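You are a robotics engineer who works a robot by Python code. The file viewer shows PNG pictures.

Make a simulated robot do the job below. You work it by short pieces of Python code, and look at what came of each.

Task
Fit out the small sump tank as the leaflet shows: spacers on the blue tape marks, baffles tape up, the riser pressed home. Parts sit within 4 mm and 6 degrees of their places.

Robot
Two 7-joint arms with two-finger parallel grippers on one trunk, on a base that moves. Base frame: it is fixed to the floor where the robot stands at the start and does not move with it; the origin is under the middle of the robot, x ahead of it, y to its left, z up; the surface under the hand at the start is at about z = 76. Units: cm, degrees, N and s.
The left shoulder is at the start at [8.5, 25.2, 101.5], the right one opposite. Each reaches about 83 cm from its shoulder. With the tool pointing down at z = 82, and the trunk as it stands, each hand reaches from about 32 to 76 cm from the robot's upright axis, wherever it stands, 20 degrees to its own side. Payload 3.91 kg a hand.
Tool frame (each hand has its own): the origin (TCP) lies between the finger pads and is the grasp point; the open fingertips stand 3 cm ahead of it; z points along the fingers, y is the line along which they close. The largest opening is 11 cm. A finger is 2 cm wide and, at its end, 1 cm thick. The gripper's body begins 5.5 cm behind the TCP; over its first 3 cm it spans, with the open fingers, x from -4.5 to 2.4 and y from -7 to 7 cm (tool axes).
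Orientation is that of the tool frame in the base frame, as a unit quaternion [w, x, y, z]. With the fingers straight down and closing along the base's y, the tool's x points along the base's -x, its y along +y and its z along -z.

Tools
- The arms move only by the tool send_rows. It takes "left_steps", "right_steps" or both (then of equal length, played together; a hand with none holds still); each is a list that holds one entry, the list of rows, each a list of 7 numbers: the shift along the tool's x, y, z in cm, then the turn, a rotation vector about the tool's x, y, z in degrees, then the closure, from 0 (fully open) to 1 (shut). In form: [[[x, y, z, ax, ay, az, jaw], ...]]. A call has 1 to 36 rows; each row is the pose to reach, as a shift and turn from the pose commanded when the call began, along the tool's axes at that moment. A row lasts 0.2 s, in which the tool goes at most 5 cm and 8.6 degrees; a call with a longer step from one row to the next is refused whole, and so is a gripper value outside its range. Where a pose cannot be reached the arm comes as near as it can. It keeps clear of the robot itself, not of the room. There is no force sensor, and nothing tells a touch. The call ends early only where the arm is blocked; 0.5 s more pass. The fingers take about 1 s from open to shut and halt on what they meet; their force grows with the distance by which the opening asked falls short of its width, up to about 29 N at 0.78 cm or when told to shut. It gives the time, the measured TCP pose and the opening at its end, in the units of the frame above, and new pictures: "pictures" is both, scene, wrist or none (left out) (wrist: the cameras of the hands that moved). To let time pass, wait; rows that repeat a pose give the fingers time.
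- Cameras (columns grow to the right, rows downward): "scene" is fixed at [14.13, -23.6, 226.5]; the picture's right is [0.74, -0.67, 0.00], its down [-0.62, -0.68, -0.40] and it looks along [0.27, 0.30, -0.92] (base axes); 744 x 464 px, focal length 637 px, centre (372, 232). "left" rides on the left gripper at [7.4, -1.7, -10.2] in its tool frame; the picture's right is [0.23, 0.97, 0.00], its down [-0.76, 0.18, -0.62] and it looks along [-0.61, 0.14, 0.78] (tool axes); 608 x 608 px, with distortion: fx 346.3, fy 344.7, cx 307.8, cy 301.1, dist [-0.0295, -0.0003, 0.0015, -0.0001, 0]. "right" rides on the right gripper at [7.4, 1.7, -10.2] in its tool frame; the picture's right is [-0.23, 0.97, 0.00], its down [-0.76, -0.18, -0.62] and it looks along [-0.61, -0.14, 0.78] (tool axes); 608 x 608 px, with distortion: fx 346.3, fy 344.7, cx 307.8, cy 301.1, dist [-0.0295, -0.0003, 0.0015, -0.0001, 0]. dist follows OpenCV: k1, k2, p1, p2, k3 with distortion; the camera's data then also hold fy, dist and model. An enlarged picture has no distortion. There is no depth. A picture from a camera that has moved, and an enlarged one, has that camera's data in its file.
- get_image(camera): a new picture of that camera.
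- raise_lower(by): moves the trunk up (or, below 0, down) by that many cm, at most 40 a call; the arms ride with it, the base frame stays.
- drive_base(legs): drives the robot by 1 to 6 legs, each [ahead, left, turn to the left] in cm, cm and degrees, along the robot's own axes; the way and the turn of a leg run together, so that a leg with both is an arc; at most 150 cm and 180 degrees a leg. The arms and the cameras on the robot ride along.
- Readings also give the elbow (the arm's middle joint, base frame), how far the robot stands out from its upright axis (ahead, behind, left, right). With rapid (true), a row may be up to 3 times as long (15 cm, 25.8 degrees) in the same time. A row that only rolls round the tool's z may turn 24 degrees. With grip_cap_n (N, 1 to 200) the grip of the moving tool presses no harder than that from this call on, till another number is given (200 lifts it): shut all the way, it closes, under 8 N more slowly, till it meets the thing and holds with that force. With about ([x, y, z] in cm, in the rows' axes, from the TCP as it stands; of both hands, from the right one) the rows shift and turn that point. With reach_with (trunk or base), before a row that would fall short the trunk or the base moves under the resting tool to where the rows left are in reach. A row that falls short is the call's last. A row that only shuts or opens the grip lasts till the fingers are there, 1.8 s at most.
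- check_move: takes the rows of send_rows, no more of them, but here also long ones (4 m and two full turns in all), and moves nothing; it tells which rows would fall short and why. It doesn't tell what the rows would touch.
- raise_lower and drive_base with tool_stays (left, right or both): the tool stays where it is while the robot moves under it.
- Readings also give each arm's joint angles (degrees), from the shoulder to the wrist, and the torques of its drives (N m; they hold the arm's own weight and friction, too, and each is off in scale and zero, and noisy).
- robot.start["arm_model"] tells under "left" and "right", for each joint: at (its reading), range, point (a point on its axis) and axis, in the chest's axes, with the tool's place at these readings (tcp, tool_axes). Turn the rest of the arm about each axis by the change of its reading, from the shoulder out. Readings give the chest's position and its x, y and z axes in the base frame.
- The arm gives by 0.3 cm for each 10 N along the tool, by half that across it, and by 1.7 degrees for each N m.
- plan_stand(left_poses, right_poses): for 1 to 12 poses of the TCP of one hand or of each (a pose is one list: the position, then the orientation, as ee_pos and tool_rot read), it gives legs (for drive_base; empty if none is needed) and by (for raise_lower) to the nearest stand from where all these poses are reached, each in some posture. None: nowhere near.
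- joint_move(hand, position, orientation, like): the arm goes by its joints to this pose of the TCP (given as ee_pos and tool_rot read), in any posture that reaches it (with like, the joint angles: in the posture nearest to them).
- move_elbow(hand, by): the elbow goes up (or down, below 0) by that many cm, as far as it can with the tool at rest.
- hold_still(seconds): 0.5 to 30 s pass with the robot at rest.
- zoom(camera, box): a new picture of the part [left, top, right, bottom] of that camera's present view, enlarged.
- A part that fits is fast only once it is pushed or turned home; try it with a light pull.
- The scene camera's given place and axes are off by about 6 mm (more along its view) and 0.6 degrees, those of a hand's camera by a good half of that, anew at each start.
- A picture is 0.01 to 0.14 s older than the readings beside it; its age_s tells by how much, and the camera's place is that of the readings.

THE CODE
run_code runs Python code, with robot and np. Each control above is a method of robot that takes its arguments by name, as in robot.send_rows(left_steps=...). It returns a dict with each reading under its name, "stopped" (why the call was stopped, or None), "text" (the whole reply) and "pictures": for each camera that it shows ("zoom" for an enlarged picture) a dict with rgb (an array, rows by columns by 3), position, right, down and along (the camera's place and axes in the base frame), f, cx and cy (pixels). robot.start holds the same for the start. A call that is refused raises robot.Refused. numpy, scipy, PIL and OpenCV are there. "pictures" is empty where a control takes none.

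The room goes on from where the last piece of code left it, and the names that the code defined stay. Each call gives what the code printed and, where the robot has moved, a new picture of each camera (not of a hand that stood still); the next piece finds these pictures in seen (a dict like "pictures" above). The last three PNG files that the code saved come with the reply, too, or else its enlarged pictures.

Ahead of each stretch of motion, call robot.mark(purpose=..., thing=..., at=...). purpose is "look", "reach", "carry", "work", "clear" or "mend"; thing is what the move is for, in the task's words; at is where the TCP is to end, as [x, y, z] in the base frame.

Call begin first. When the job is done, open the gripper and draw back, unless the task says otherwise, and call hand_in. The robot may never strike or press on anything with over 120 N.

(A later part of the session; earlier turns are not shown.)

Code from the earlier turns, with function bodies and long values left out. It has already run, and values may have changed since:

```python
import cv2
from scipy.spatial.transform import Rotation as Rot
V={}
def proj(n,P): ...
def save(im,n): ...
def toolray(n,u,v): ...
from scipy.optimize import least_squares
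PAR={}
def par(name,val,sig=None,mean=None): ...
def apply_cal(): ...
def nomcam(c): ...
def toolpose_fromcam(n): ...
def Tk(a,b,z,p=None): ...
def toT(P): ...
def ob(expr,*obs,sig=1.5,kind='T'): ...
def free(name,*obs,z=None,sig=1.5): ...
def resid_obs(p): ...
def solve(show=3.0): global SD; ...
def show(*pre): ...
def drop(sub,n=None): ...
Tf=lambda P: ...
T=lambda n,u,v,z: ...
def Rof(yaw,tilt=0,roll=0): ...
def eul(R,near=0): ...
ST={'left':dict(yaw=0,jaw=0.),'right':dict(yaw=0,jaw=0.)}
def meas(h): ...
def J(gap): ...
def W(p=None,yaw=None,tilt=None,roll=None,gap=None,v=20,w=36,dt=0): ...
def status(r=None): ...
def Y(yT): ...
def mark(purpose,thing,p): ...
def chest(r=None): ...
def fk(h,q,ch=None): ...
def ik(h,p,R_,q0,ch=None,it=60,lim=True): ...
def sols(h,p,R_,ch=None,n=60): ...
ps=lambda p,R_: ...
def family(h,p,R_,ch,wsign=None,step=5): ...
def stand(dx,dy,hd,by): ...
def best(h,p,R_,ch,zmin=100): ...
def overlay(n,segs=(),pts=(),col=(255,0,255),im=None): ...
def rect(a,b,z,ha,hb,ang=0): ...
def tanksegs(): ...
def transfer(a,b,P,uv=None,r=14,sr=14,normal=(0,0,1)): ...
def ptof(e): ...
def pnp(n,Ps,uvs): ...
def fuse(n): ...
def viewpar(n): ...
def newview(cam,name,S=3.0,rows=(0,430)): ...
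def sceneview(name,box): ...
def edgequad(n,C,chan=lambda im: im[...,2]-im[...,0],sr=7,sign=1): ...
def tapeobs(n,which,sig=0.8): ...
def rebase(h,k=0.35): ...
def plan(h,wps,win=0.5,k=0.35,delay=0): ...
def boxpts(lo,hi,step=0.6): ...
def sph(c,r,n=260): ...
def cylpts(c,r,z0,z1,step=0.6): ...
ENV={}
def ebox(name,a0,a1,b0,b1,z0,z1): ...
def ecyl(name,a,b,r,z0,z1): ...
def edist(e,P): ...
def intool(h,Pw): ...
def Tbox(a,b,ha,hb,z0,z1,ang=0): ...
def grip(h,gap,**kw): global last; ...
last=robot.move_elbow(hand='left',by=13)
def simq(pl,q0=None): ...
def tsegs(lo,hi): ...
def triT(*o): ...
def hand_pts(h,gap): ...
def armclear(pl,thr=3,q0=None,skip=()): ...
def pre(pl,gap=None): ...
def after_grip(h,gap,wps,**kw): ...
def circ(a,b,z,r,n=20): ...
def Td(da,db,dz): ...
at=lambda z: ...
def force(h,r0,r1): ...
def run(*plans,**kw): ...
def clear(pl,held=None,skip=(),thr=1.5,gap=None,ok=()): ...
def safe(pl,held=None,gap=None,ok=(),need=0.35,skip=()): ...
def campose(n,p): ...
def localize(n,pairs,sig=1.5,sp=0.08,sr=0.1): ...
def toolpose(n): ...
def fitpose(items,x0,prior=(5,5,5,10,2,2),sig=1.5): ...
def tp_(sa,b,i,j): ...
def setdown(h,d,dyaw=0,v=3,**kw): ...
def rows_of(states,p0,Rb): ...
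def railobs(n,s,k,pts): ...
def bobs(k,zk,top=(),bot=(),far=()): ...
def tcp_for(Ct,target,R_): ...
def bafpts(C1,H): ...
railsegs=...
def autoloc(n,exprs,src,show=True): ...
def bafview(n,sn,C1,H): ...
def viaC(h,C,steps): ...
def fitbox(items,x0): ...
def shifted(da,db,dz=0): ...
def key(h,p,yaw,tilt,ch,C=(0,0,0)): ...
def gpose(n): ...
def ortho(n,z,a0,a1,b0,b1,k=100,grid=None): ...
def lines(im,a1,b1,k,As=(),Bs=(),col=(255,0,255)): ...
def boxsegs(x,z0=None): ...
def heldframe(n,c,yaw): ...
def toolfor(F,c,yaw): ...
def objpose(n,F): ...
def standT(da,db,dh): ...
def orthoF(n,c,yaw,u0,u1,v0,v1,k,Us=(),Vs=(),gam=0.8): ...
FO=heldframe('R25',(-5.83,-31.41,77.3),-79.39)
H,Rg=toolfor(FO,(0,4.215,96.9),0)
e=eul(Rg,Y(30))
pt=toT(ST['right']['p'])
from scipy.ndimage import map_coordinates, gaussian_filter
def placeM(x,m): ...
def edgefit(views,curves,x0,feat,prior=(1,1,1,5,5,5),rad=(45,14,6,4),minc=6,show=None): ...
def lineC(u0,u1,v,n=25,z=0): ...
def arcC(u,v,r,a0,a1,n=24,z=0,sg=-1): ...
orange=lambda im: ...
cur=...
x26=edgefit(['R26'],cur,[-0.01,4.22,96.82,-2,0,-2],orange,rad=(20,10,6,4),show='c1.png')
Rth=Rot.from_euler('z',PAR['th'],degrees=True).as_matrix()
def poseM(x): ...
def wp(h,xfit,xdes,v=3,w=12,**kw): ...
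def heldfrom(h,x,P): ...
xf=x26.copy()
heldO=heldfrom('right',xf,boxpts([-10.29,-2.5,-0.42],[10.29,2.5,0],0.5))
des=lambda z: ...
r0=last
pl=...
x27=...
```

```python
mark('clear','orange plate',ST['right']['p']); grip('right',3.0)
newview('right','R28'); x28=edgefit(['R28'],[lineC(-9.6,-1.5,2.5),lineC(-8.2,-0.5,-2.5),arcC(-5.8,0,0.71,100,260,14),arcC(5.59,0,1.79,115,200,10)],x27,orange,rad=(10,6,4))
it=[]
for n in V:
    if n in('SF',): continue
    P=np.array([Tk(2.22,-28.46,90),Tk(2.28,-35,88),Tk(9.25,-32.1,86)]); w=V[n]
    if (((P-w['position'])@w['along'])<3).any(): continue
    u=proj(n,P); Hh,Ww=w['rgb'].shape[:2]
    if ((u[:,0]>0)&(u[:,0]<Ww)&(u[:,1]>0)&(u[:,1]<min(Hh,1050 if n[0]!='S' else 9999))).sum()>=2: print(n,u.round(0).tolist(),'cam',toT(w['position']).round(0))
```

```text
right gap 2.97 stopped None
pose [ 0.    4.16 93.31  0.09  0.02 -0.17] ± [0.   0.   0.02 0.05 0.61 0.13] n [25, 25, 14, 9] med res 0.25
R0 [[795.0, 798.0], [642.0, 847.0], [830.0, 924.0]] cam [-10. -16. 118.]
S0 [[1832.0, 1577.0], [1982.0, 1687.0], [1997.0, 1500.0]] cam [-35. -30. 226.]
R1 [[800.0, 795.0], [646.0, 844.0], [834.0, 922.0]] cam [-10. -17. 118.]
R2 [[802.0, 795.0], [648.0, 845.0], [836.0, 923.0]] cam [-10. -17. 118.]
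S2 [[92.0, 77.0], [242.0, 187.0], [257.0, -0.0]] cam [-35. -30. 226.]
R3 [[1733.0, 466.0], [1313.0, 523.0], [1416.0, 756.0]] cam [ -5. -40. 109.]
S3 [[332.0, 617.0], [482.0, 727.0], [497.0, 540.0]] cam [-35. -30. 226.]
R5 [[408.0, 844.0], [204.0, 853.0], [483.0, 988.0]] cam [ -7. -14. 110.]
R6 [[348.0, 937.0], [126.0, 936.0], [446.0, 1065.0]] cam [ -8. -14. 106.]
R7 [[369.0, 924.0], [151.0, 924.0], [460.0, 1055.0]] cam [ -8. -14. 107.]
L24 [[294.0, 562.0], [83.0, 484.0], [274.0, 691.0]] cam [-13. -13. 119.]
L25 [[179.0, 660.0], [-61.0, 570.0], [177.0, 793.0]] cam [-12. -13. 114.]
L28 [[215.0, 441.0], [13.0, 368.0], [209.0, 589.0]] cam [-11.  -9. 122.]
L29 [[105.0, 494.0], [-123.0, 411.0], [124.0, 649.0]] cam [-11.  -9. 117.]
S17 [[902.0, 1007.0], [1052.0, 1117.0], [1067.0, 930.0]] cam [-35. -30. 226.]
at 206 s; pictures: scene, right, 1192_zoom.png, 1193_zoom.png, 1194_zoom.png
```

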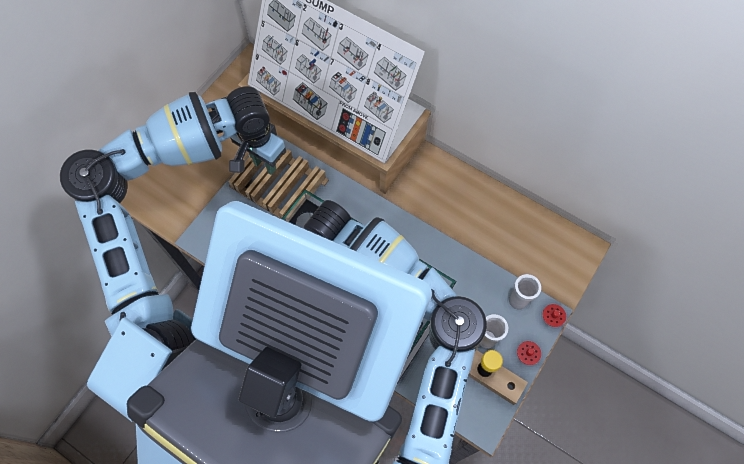

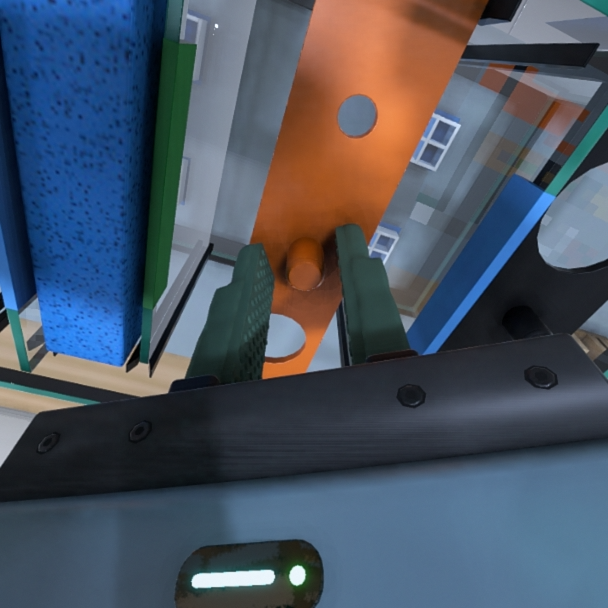

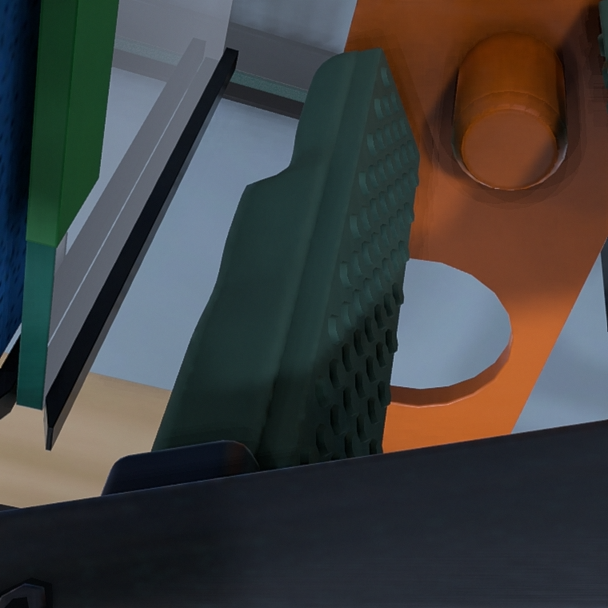

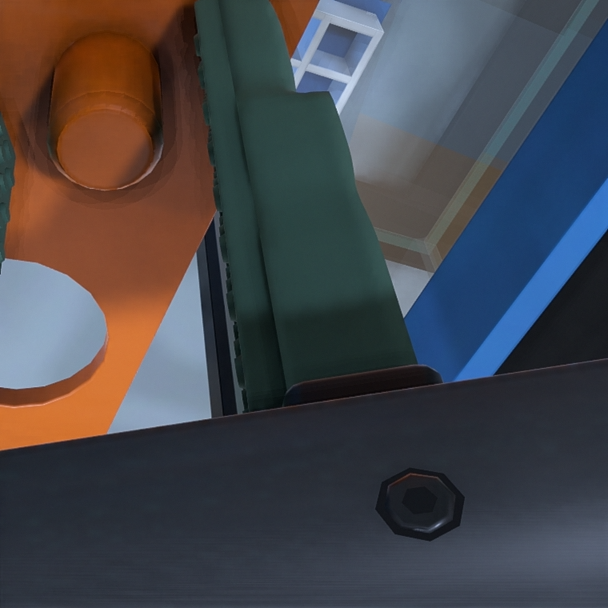

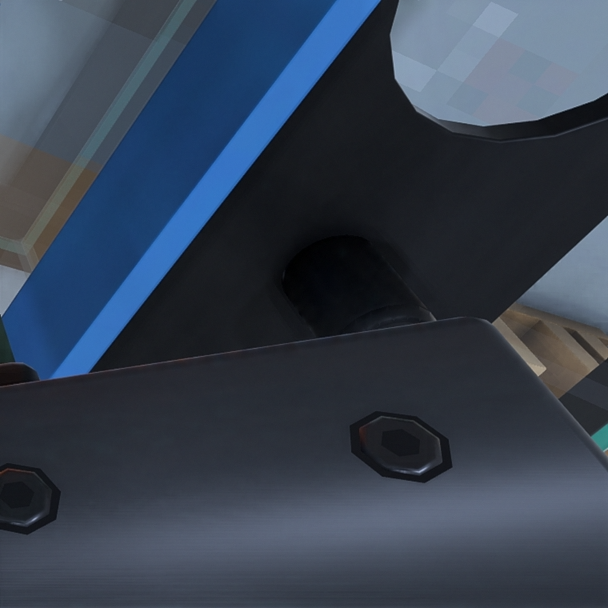

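```python
def cylsegs(a,b,prof): 
    S=[]
    for z,r in prof: S+=circ(a,b,z,r,36)
    return S
MOD=lambda: cylsegs(2.22,-28.46,TH)+cylsegs(2.28,-35.0,HE)+cylsegs(9.25,-32.13,SO)+cylsegs(21.55,-33.8,SO)
TH=[(91.4,0.75),(91.1,1.0),(89.4,1.0),(79.8,0.55)]; HE=[(89.6,1.9),(89.3,2.15),(87.6,2.15),(79.8,1.6)]; SO=[(88.08,2.8),(88.08,2.2),(87.2,2.8),(76.9,2.3)]
def ov(n,S,box,k=1.5,w=.4):
    x0,y0,x1,y1=box; A=np.array([[k,0,-k*x0],[0,k,-k*y0]],float); im=cv2.warpAffine(V[n]['rgb'],A,(int(k*(x1-x0)),int(k*(y1-y0))),flags=cv2.INTER_CUBIC)
    V['tmp']=dict(V[n],rgb=im,f=V[n]['f']*k,cx=k*(V[n]['cx']-x0-.5)+.5,cy=k*(V[n]['cy']-y0-.5)+.5); o=overlay('tmp',S); V.pop('tmp'); return cv2.addWeighted(im,1-w,o,w,0)
save(ov('R3',MOD(),(1000,250,1920,1050),1.7),'c1.png')
save(ov('R6',MOD(),(0,600,760,1250),2),'c2.png')
save(ov('L28',MOD(),(0,250,520,950),2),'c3.png')
```

```text
at 206 s; pictures: c1.png, c2.png, c3.png
```

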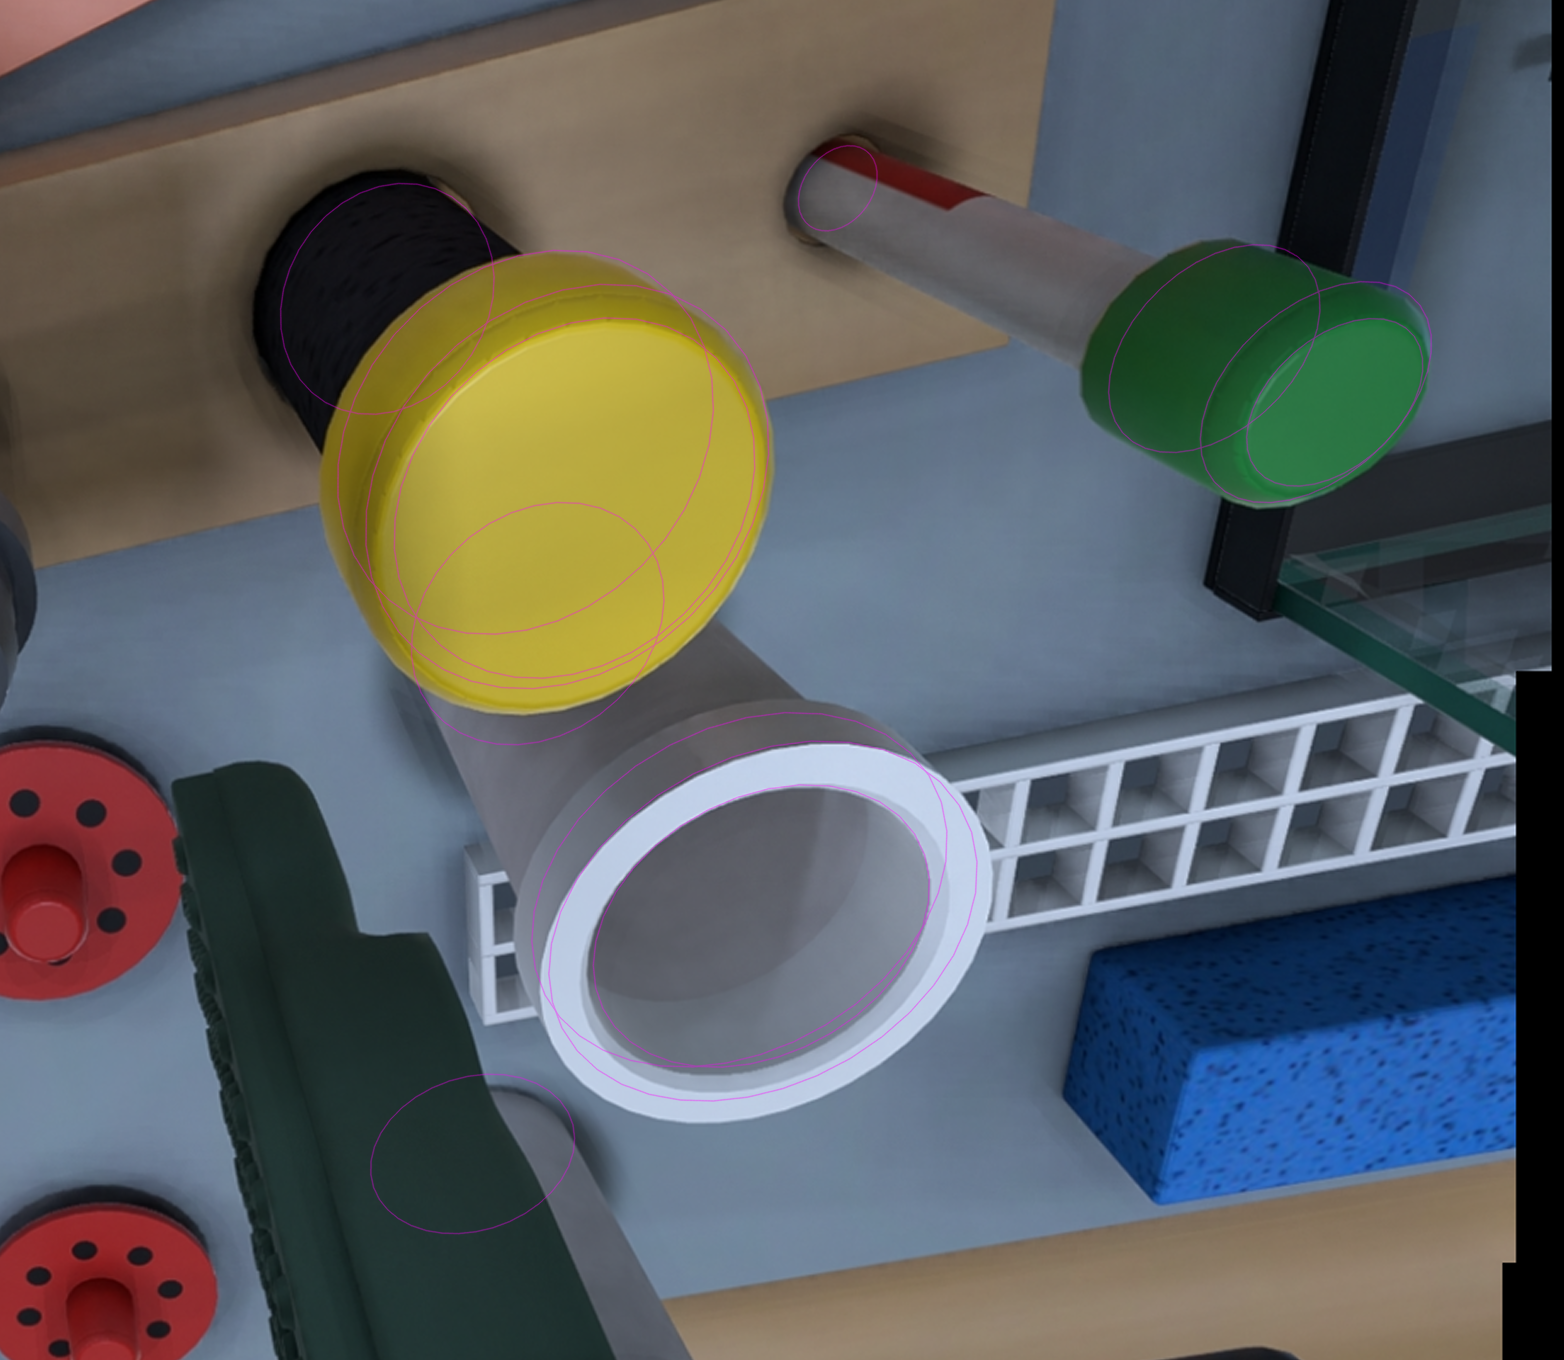

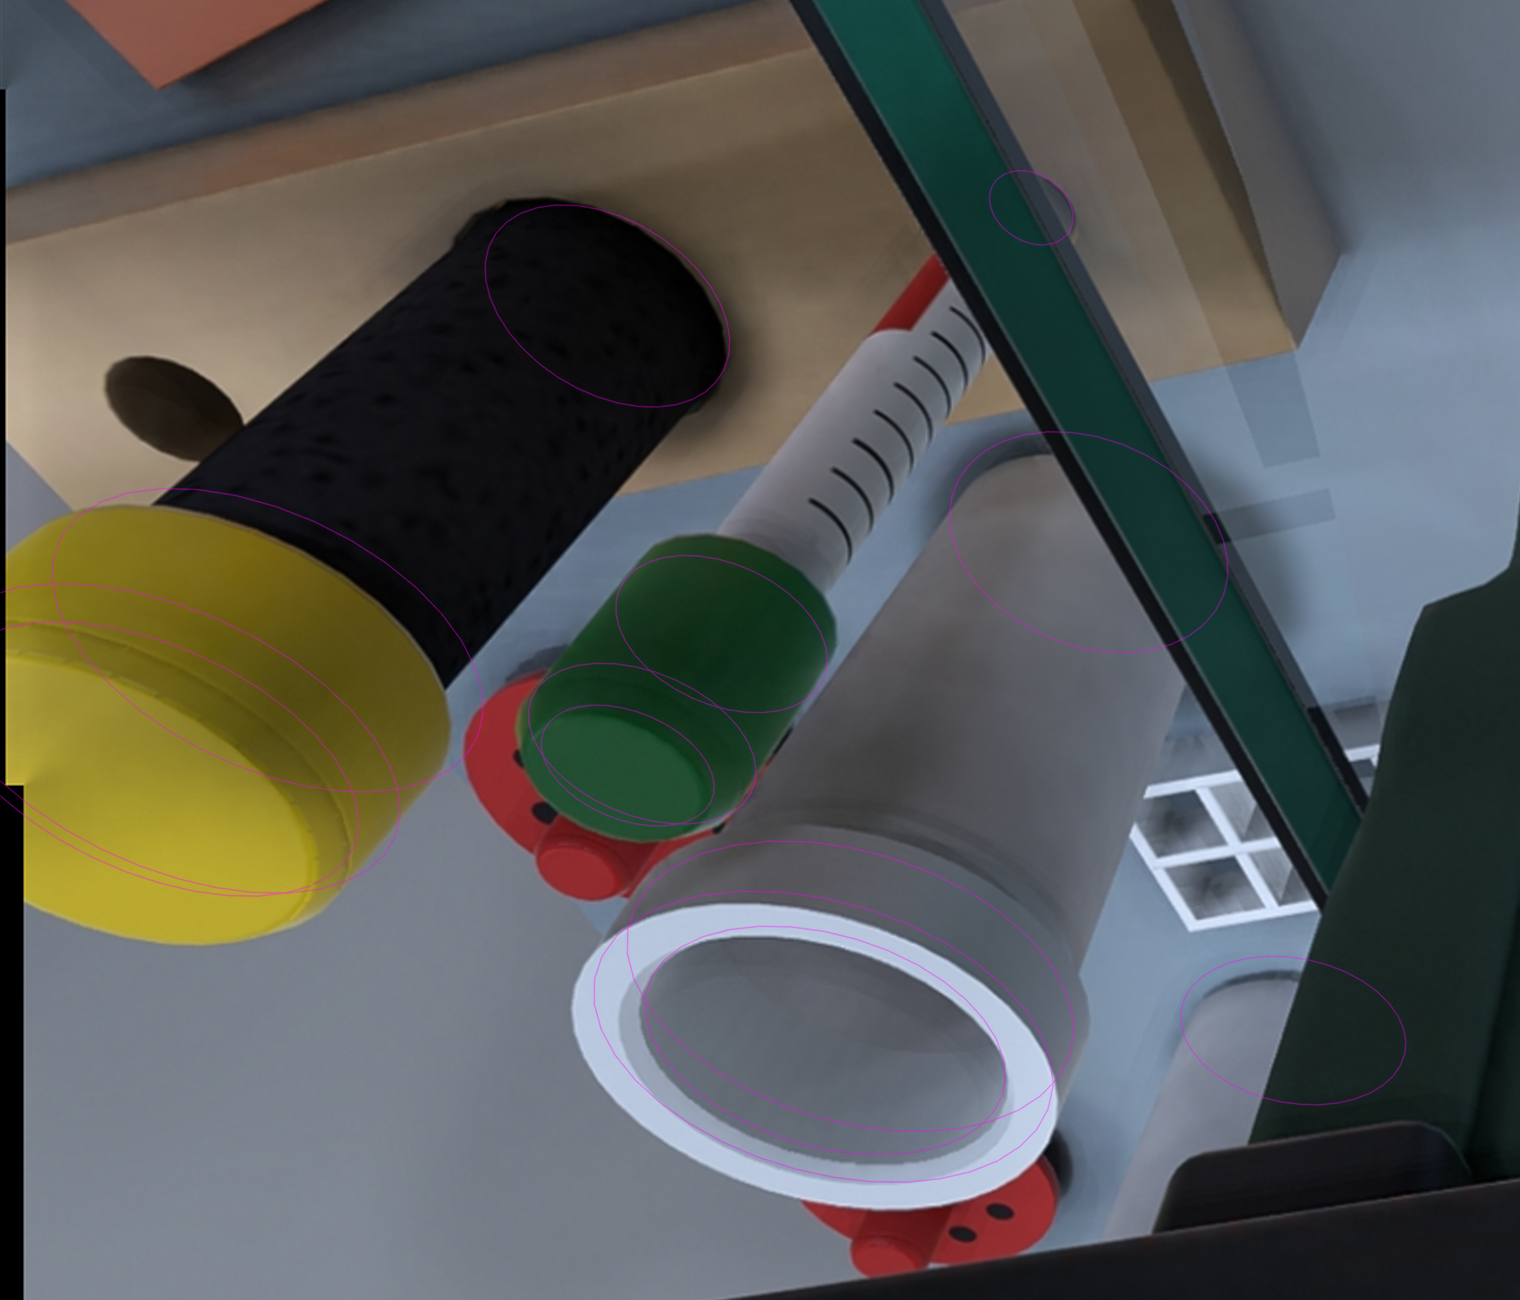

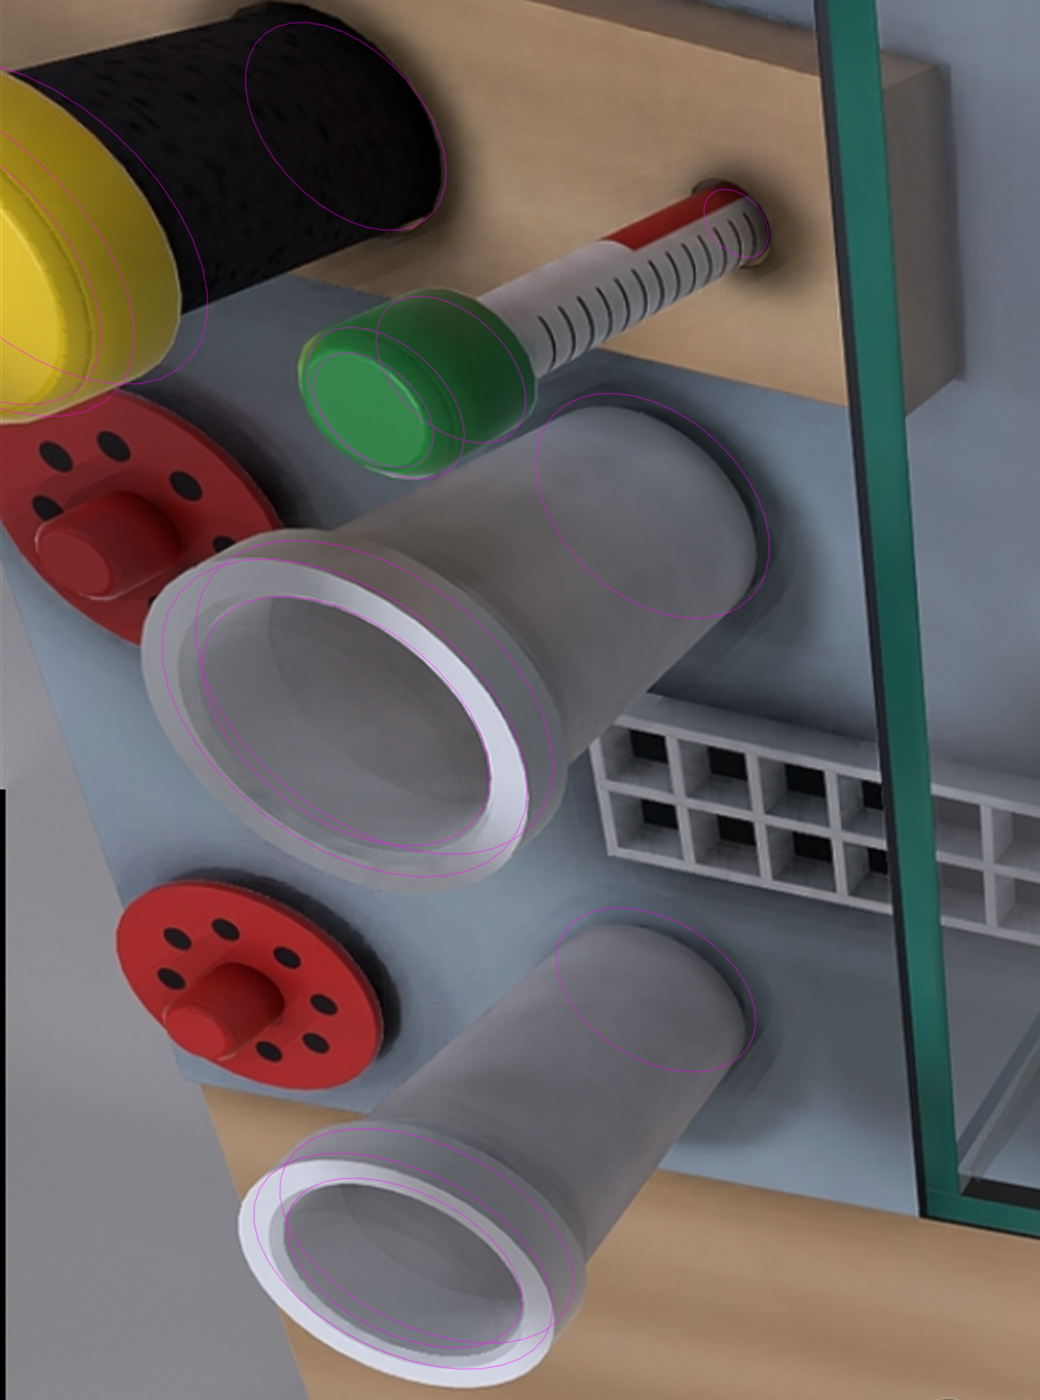

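```python
def circfit(obs,x0,fix=None):
    """obs: (view, pixels); horizontal circle a,b,z,r"""
    def f(x):
        r=[]
        for n,U in obs:
            P=np.array([T(n,u,v,x[2]) for u,v in U]); r.append(np.hypot(P[:,0]-x[0],P[:,1]-x[1])-x[3])
        if fix is not None: r.append([10*(x[i]-v) for i,v in fix.items()])
        return np.concatenate(r)
    s=least_squares(f,x0,loss='soft_l1',f_scale=0.05); print(s.x.round(2),'rms %.3f'%np.sqrt((s.fun**2).mean())); return s.x
r3=lambda L:[(1000+x/1.7,250+y/1.7) for x,y in L]; r6=lambda L:[(x/2,600+y/2) for x,y in L]; l28=lambda L:[(x/2,250+y/2) for x,y in L]
print('thermo top'); th=circfit([('R3',r3([(1250,440),(1370,320),(1425,370),(1300,488),(1290,352),(1390,450)])),('R6',r6([(537,750),(590,715),(705,790),(650,833),(660,735),(570,805)])),('L28',l28([(306,385),(340,352),(428,430),(395,467),(400,378),(335,445)]))],[2.2,-28.46,91.5,.75])
print('thermo cap bottom'); circfit([('R3',r3([(1081,375),(1100,318),(1150,262),(1215,239)])),('R6',r6([(660,550),(720,535),(800,570),(836,635)])),('L28',l28([(410,292),(470,296),(520,340),(537,385)]))],[2.2,-28.46,89,1.0],{0:th[0],1:th[1]})
print('heater top'); he=circfit([('R3',r3([(385,540),(450,395),(610,322),(755,440),(690,630),(520,705)])),('R6',r6([(20,658),(150,690),(270,775),(313,860),(200,940),(60,915)]))],[2.28,-35,90,1.9])
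print('heater cap bottom'); circfit([('R3',r3([(321,480),(350,380),(430,295),(540,252)])),('R6',r6([(60,515),(160,505),(300,555),(420,660),(450,720)])),('L28',l28([(50,103),(130,180),(181,295)]))],[2.28,-35,88,2.2],{0:he[0],1:he[1]})
print('sock1 rim'); s1=circfit([('R3',r3([(540,985),(620,830),(830,743),(992,880),(900,1050),(700,1122)])),('R6',r6([(572,1010),(740,904),(950,965),(1057,1110),(880,1209),(680,1160)])),('L28',l28([(141,655),(250,557),(420,618),(527,790),(420,890),(240,815)]))],[9.25,-32.1,88.2,2.9])
print('sock1 inner'); circfit([('R3',r3([(587,975),(800,786),(931,885),(710,1075)])),('R6',r6([(640,1015),(765,937),(1007,1080),(880,1163)])),('L28',l28([(290,596),(490,770)]))],[9.25,-32.1,88.2,2.2],{0:s1[0],1:s1[1]})
print('sock1 rim bottom'); circfit([('R3',r3([(516,915),(600,785),(800,700),(900,730)])),('R6',r6([(650,870),(790,825),(950,865),(1088,1010)])),('L28',l28([(300,529),(450,585),(565,740)]))],[9.25,-32.1,87,2.9],{0:s1[0],1:s1[1]})
print('sock2 rim'); s2=circfit([('L28',l28([(239,1225),(325,1159),(470,1205),(554,1320),(465,1387),(310,1335)]))],[21.55,-33.8,88.2,2.9],{2:s1[2]})
im=sceneview('S26',(465,255,580,380)); save(ov('S26',cylsegs(*s1[:2],[(s1[2],s1[3])])+cylsegs(*s2[:2],[(s2[2],s2[3])])+cylsegs(*he[:2],[(he[2],he[3])])+cylsegs(11.71,-41.99,[(79.88,.6),(78,2.9)])+cylsegs(23.1,-42.72,[(79.8,.6),(78,2.9)]),(0,0,690,750),2),'c1.png')
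```

```text
thermo top
[  2.21 -28.49  91.5    0.75] rms 0.032
thermo cap bottom
[  2.21 -28.49  88.97   0.99] rms 0.034
heater top
[  2.23 -35.21  90.19   1.97] rms 0.034
heater cap bottom
[  2.23 -35.21  88.01   2.21] rms 0.024
sock1 rim
[  9.28 -32.17  88.37   2.93] rms 0.061
sock1 inner
[  9.28 -32.17  88.15   2.25] rms 0.040
sock1 rim bottom
[  9.28 -32.17  87.05   2.95] rms 0.041
sock2 rim
[ 21.66 -33.81  88.37   2.96] rms 0.025
6.00015688735488 464.99756830958296 254.98273238331808
at 206 s; pictures: c1.png
```

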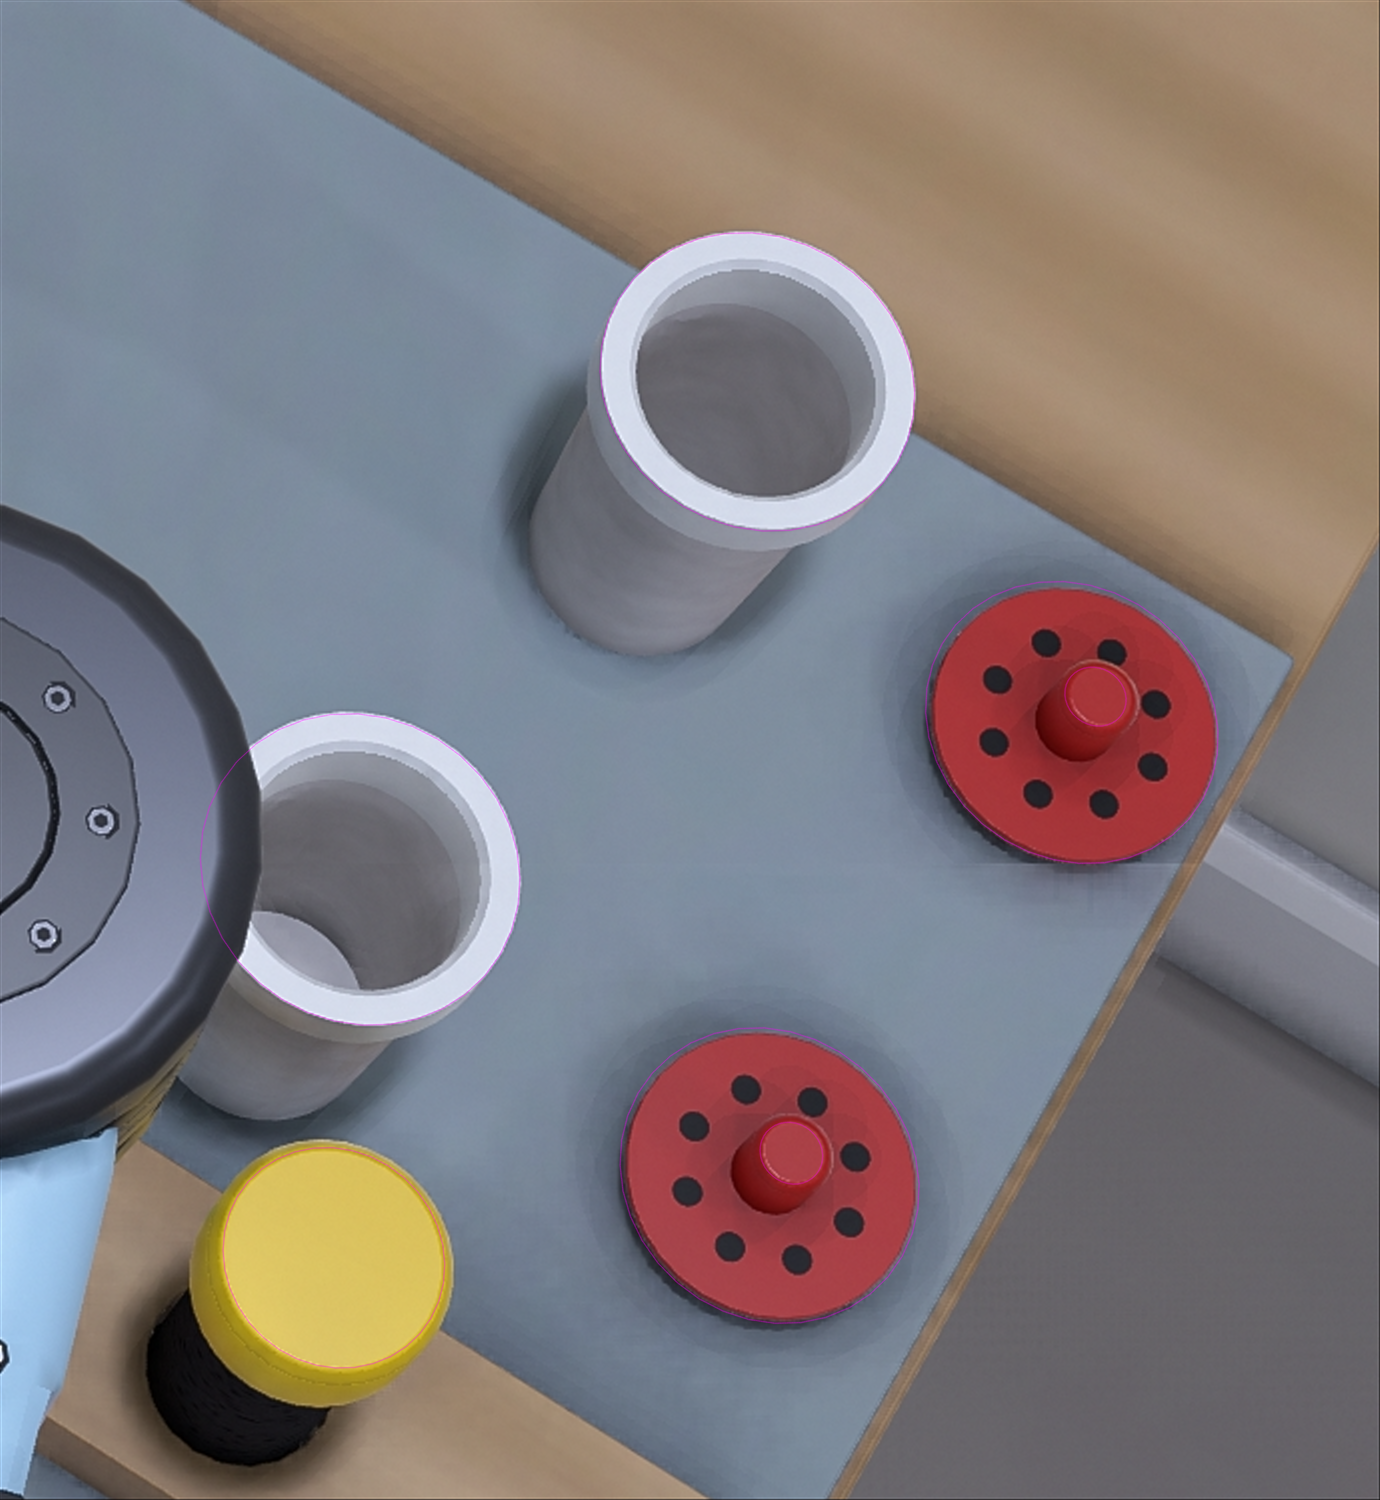

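```python
ebox('tOP',-10.29,10.29,1.68,6.68,92.86,93.3); ecyl('tOK',0,4.18,0.82,93.3,95.2)
ecyl('heater',2.23,-35.2,2.25,77,90.2); ecyl('thermo',2.21,-28.49,1.03,77,91.5); ecyl('sock1',9.28,-32.17,2.97,77,88.35); ecyl('sock2',21.66,-33.81,2.97,77,88.35)
ecyl('lid1',11.71,-41.99,2.9,77,78.1); ecyl('lid2',23.1,-42.72,2.9,77,78.1); ecyl('lk1',11.71,-41.99,.8,77,79.9); ecyl('lk2',23.1,-42.72,.8,77,79.9)
G=Tk(2.21,-28.49,92.25); pt=toT(ST['right']['p'])
pl=plan('right',[W(Tk(pt[0],pt[1],101.5),v=12),W(Tk(0.5,-5,104),Y(24),0,0,gap=3.6,v=20),W(Tk(2.1,-26.5,103.5),Y(2),v=22),W(Tk(2.21,-28.49,99),Y(0),v=16),W(G,v=11)],k=0,win=0.55)
if safe(pl,ok=('fing-tOP',)):
    mark('reach','thermometer',G); r=run(pl)
    newview('right','R29'); tp,R_=toolpose('R29'); print('TCP',toT(tp))
    S=cylsegs(2.21,-28.49,[(91.5,.75),(88.97,1.0),(79.8,.6)])+cylsegs(2.23,-35.2,[(90.19,1.97),(88,2.2)])+cylsegs(9.28,-32.17,[(88.3,2.95)])+tanksegs()
    save(ov('R29',S,(300,100,1500,1200),1.3),'c1.png')
```

```text
right 17 rows; clearance: fing-tOP 0.47@0.0, fing-tOK 0.68@0.0, fing-thermo 0.77@17.0, fing-heater 1.44@17.0
  arm: clear | margin [47. 13. 54. 27. 69. 20. 49.] elbow z min 114 end [ 112.   45.  -93.  117.  -95.   86. -109.  -10.  -57.  114.]
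17 rows
left base [ 41.92  43.76 103.93] T [  8.96  28.88 103.93] yawT/tilt/roll [-0.16  0.23 -0.03] err [-0.01 -0.12 -0.07] gap 2.78 
    q [140.4, 61.0, -110.9, 96.2, 102.1, -90.3, 33.0] elbow [12.06, 50.94, 122.3] tq [13.4, -5.22, 9.13, -1.73, -0.04, 0.0, 0.0]
right base [ 49.84 -13.57  92.17] T [  2.25 -28.6   92.17] yawT/tilt/roll [ 0.07 -0.1   0.13] err [ 0.07 -0.1  -0.08] gap 3.57 
    q [112.3, 45.5, -93.9, 116.8, -94.7, 85.6, -108.9] elbow [44.53, -43.72, 113.67] tq [14.38, 0.99, 6.55, 0.26, 0.0, -0.02, -0.11]
t 209.8 stopped None chest [6.43, -5.11, 116.13] base [2.74, -6.31, 14.1]
TCP [  2.17 -28.55  92.17]
at 210 s; pictures: scene, right, c1.png
```

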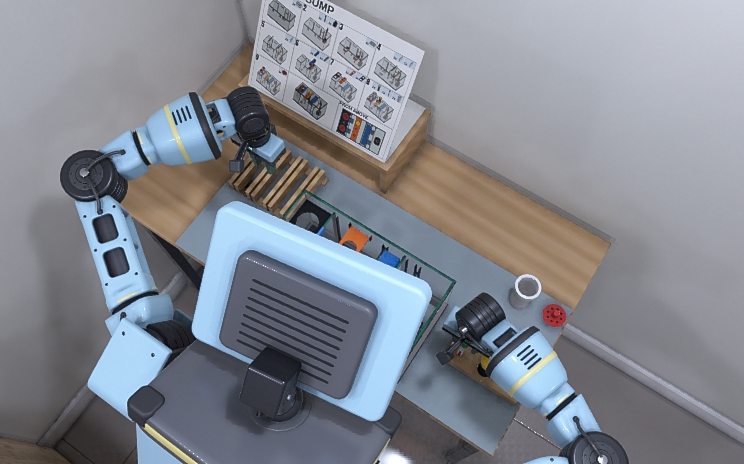

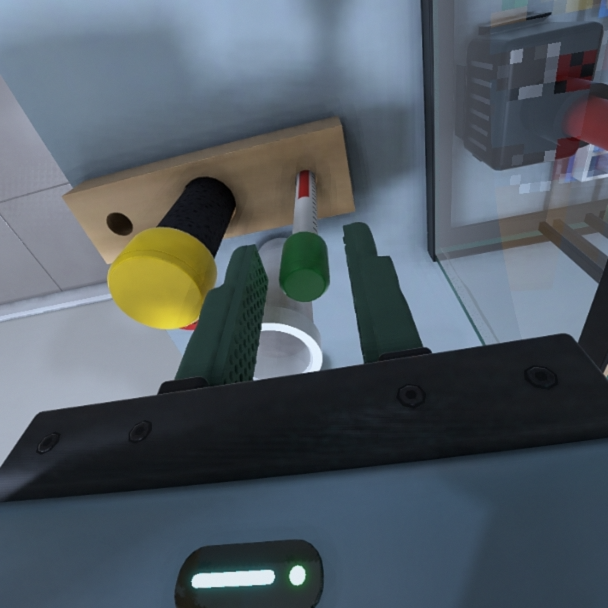

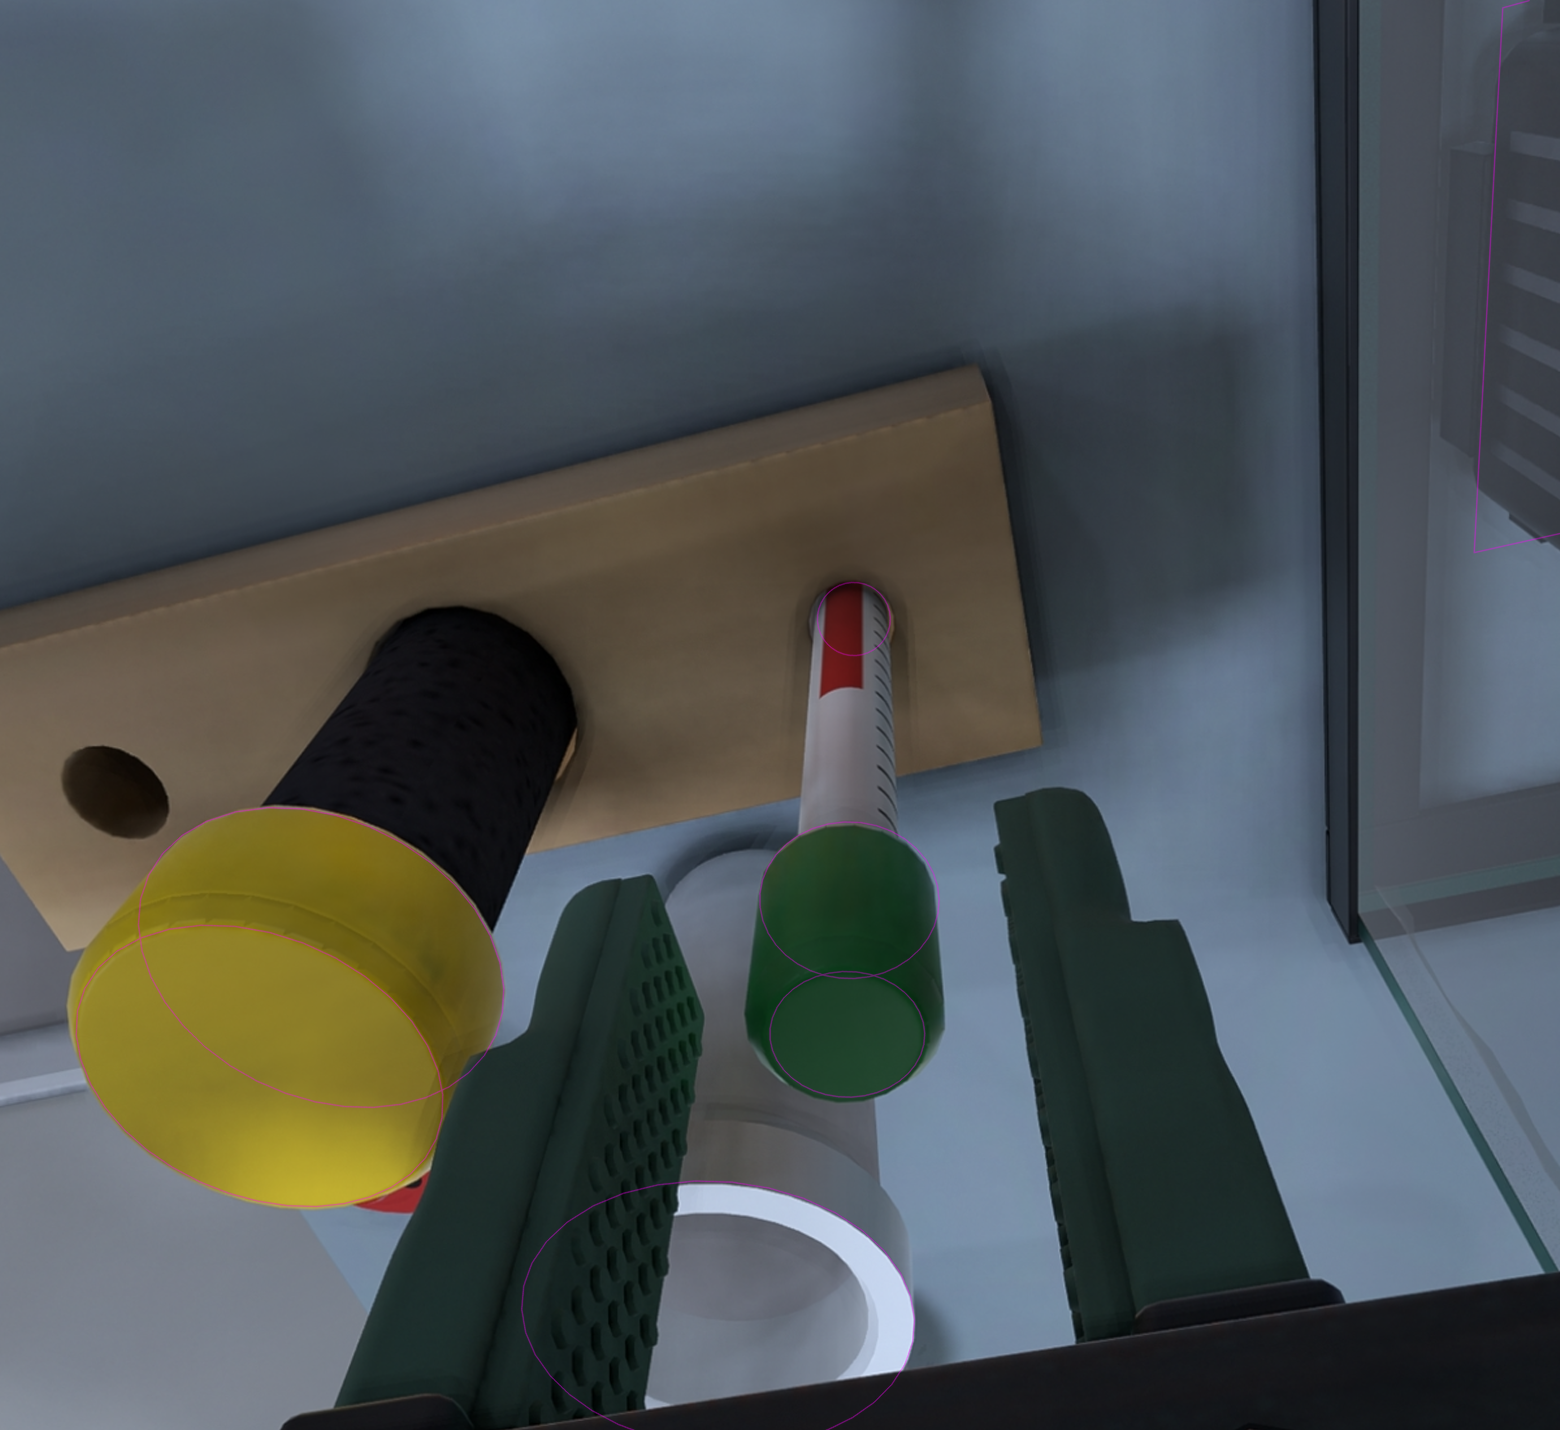

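```python
g=grip('right',0,grip_cap_n=22)
newview('right','R30'); tp,R_=toolpose('R30'); print('TCP',toT(tp))
FT=heldframe('R30',(2.2,toT(tp)[1],88.97),0); print(FT)
heldT=FT[0]+np.vstack([cylpts((0,0),0.6,-12.05,0),cylpts((0,0),1.0,0,2.5)])@FT[1].T
ENV.pop('thermo',None)
H,Rg=toolfor(FT,(-5.8,4.18,94.4+12.05),0); e=eul(Rg,Y(0)); print(toT(H),np.array(e)-[PAR['th'],0,0])
pt=toT(ST['right']['p'])
pl=plan('right',[W(Tk(pt[0],pt[1],96.5),v=8),W(Tk(pt[0]-0.6,pt[1],111),v=17),W(Tk(-1,-25.5,114),v=17),W(Tk(-4.8,-16,114.3),v=18),W(H+Td(0,-1,3.6),*e,v=18),W(H,v=7)],k=0,win=0.55)
if safe(pl,heldT,gap=2.0,ok=('held-table','held-stand')) and 1.6<g<2.2:
    mark('carry','thermometer',H-[0,0,13.1]); r=run(pl)
    newview('right','R31'); c,ang=objpose('R31',FT); print(c,ang)
    tp,R_=toolpose('R31'); ax=lambda z: toT(tp+R_@(FT[0]+FT[1]@[0,0,z]))
    S=sum([circ(*ax(z),r_,24) for z,r_ in ((0,1.0),(-11.0,.6),(-12.05,.6))],[])+circ(-5.8,4.18,93.3,.71,24)+rect(0,4.18,93.3,10.29,2.5)+tanksegs()+railsegs()
    save(ov('R31',S,(0,0,1920,1200),0.9),'c1.png')
    u=proj('R31',Tk(-5.8,4.18,93.3)); save(ov('R31',S,(u[0]-90,u[1]-70,u[0]+90,u[1]+130),5),'c2.png')
```

```text
right gap 1.88 stopped None
TCP [  2.18 -28.54  92.18]
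(array([-0.02,  0.01,  3.21]), array([[-1., -0., -0.],
       [-0.,  1., -0.],
       [ 0., -0., -1.]]))
[ -5.82   4.18 109.66] [ 0.23 -0.1   0.12]
right 22 rows; clearance: held-stand -1.9@1.0, held-table 0.19@0.0, held-tOP 1.1@22.0
  arm: clear | margin [33. 14. 53. 27. 70. 12. 63.] elbow z min 114 end [135.  -9. -86.  86. -71.  92. -84.  -5. -27. 126.]
22 rows
left base [ 41.93  43.76 103.93] T [  8.97  28.88 103.93] yawT/tilt/roll [-0.16  0.23 -0.03] err [ 0.   -0.12 -0.07] gap 2.78 
    q [140.7, 61.0, -110.8, 96.2, 102.1, -90.5, 33.0] elbow [11.87, 50.54, 122.01] tq [13.21, -5.16, 9.24, -1.64, -0.03, 0.0, 0.0]
right base [ 33.87  16.19 109.64] T [ -5.75   4.21 109.64] yawT/tilt/roll [ 0.18 -0.21  0.14] err [ 0.07  0.05 -0.02] gap 1.88 
    q [135.9, -9.4, -86.2, 85.5, -70.0, 91.9, -84.5] elbow [41.96, -13.56, 126.44] tq [13.73, 4.39, 5.84, -2.63, -0.04, 0.02, 0.03]
t 215.8 stopped None chest [6.53, -5.16, 115.92] base [2.74, -6.31, 14.1]
[ -5.77   4.29 106.39] [-0.02  0.08  0.04]
at 216 s; pictures: scene, right, c1.png, c2.png
```

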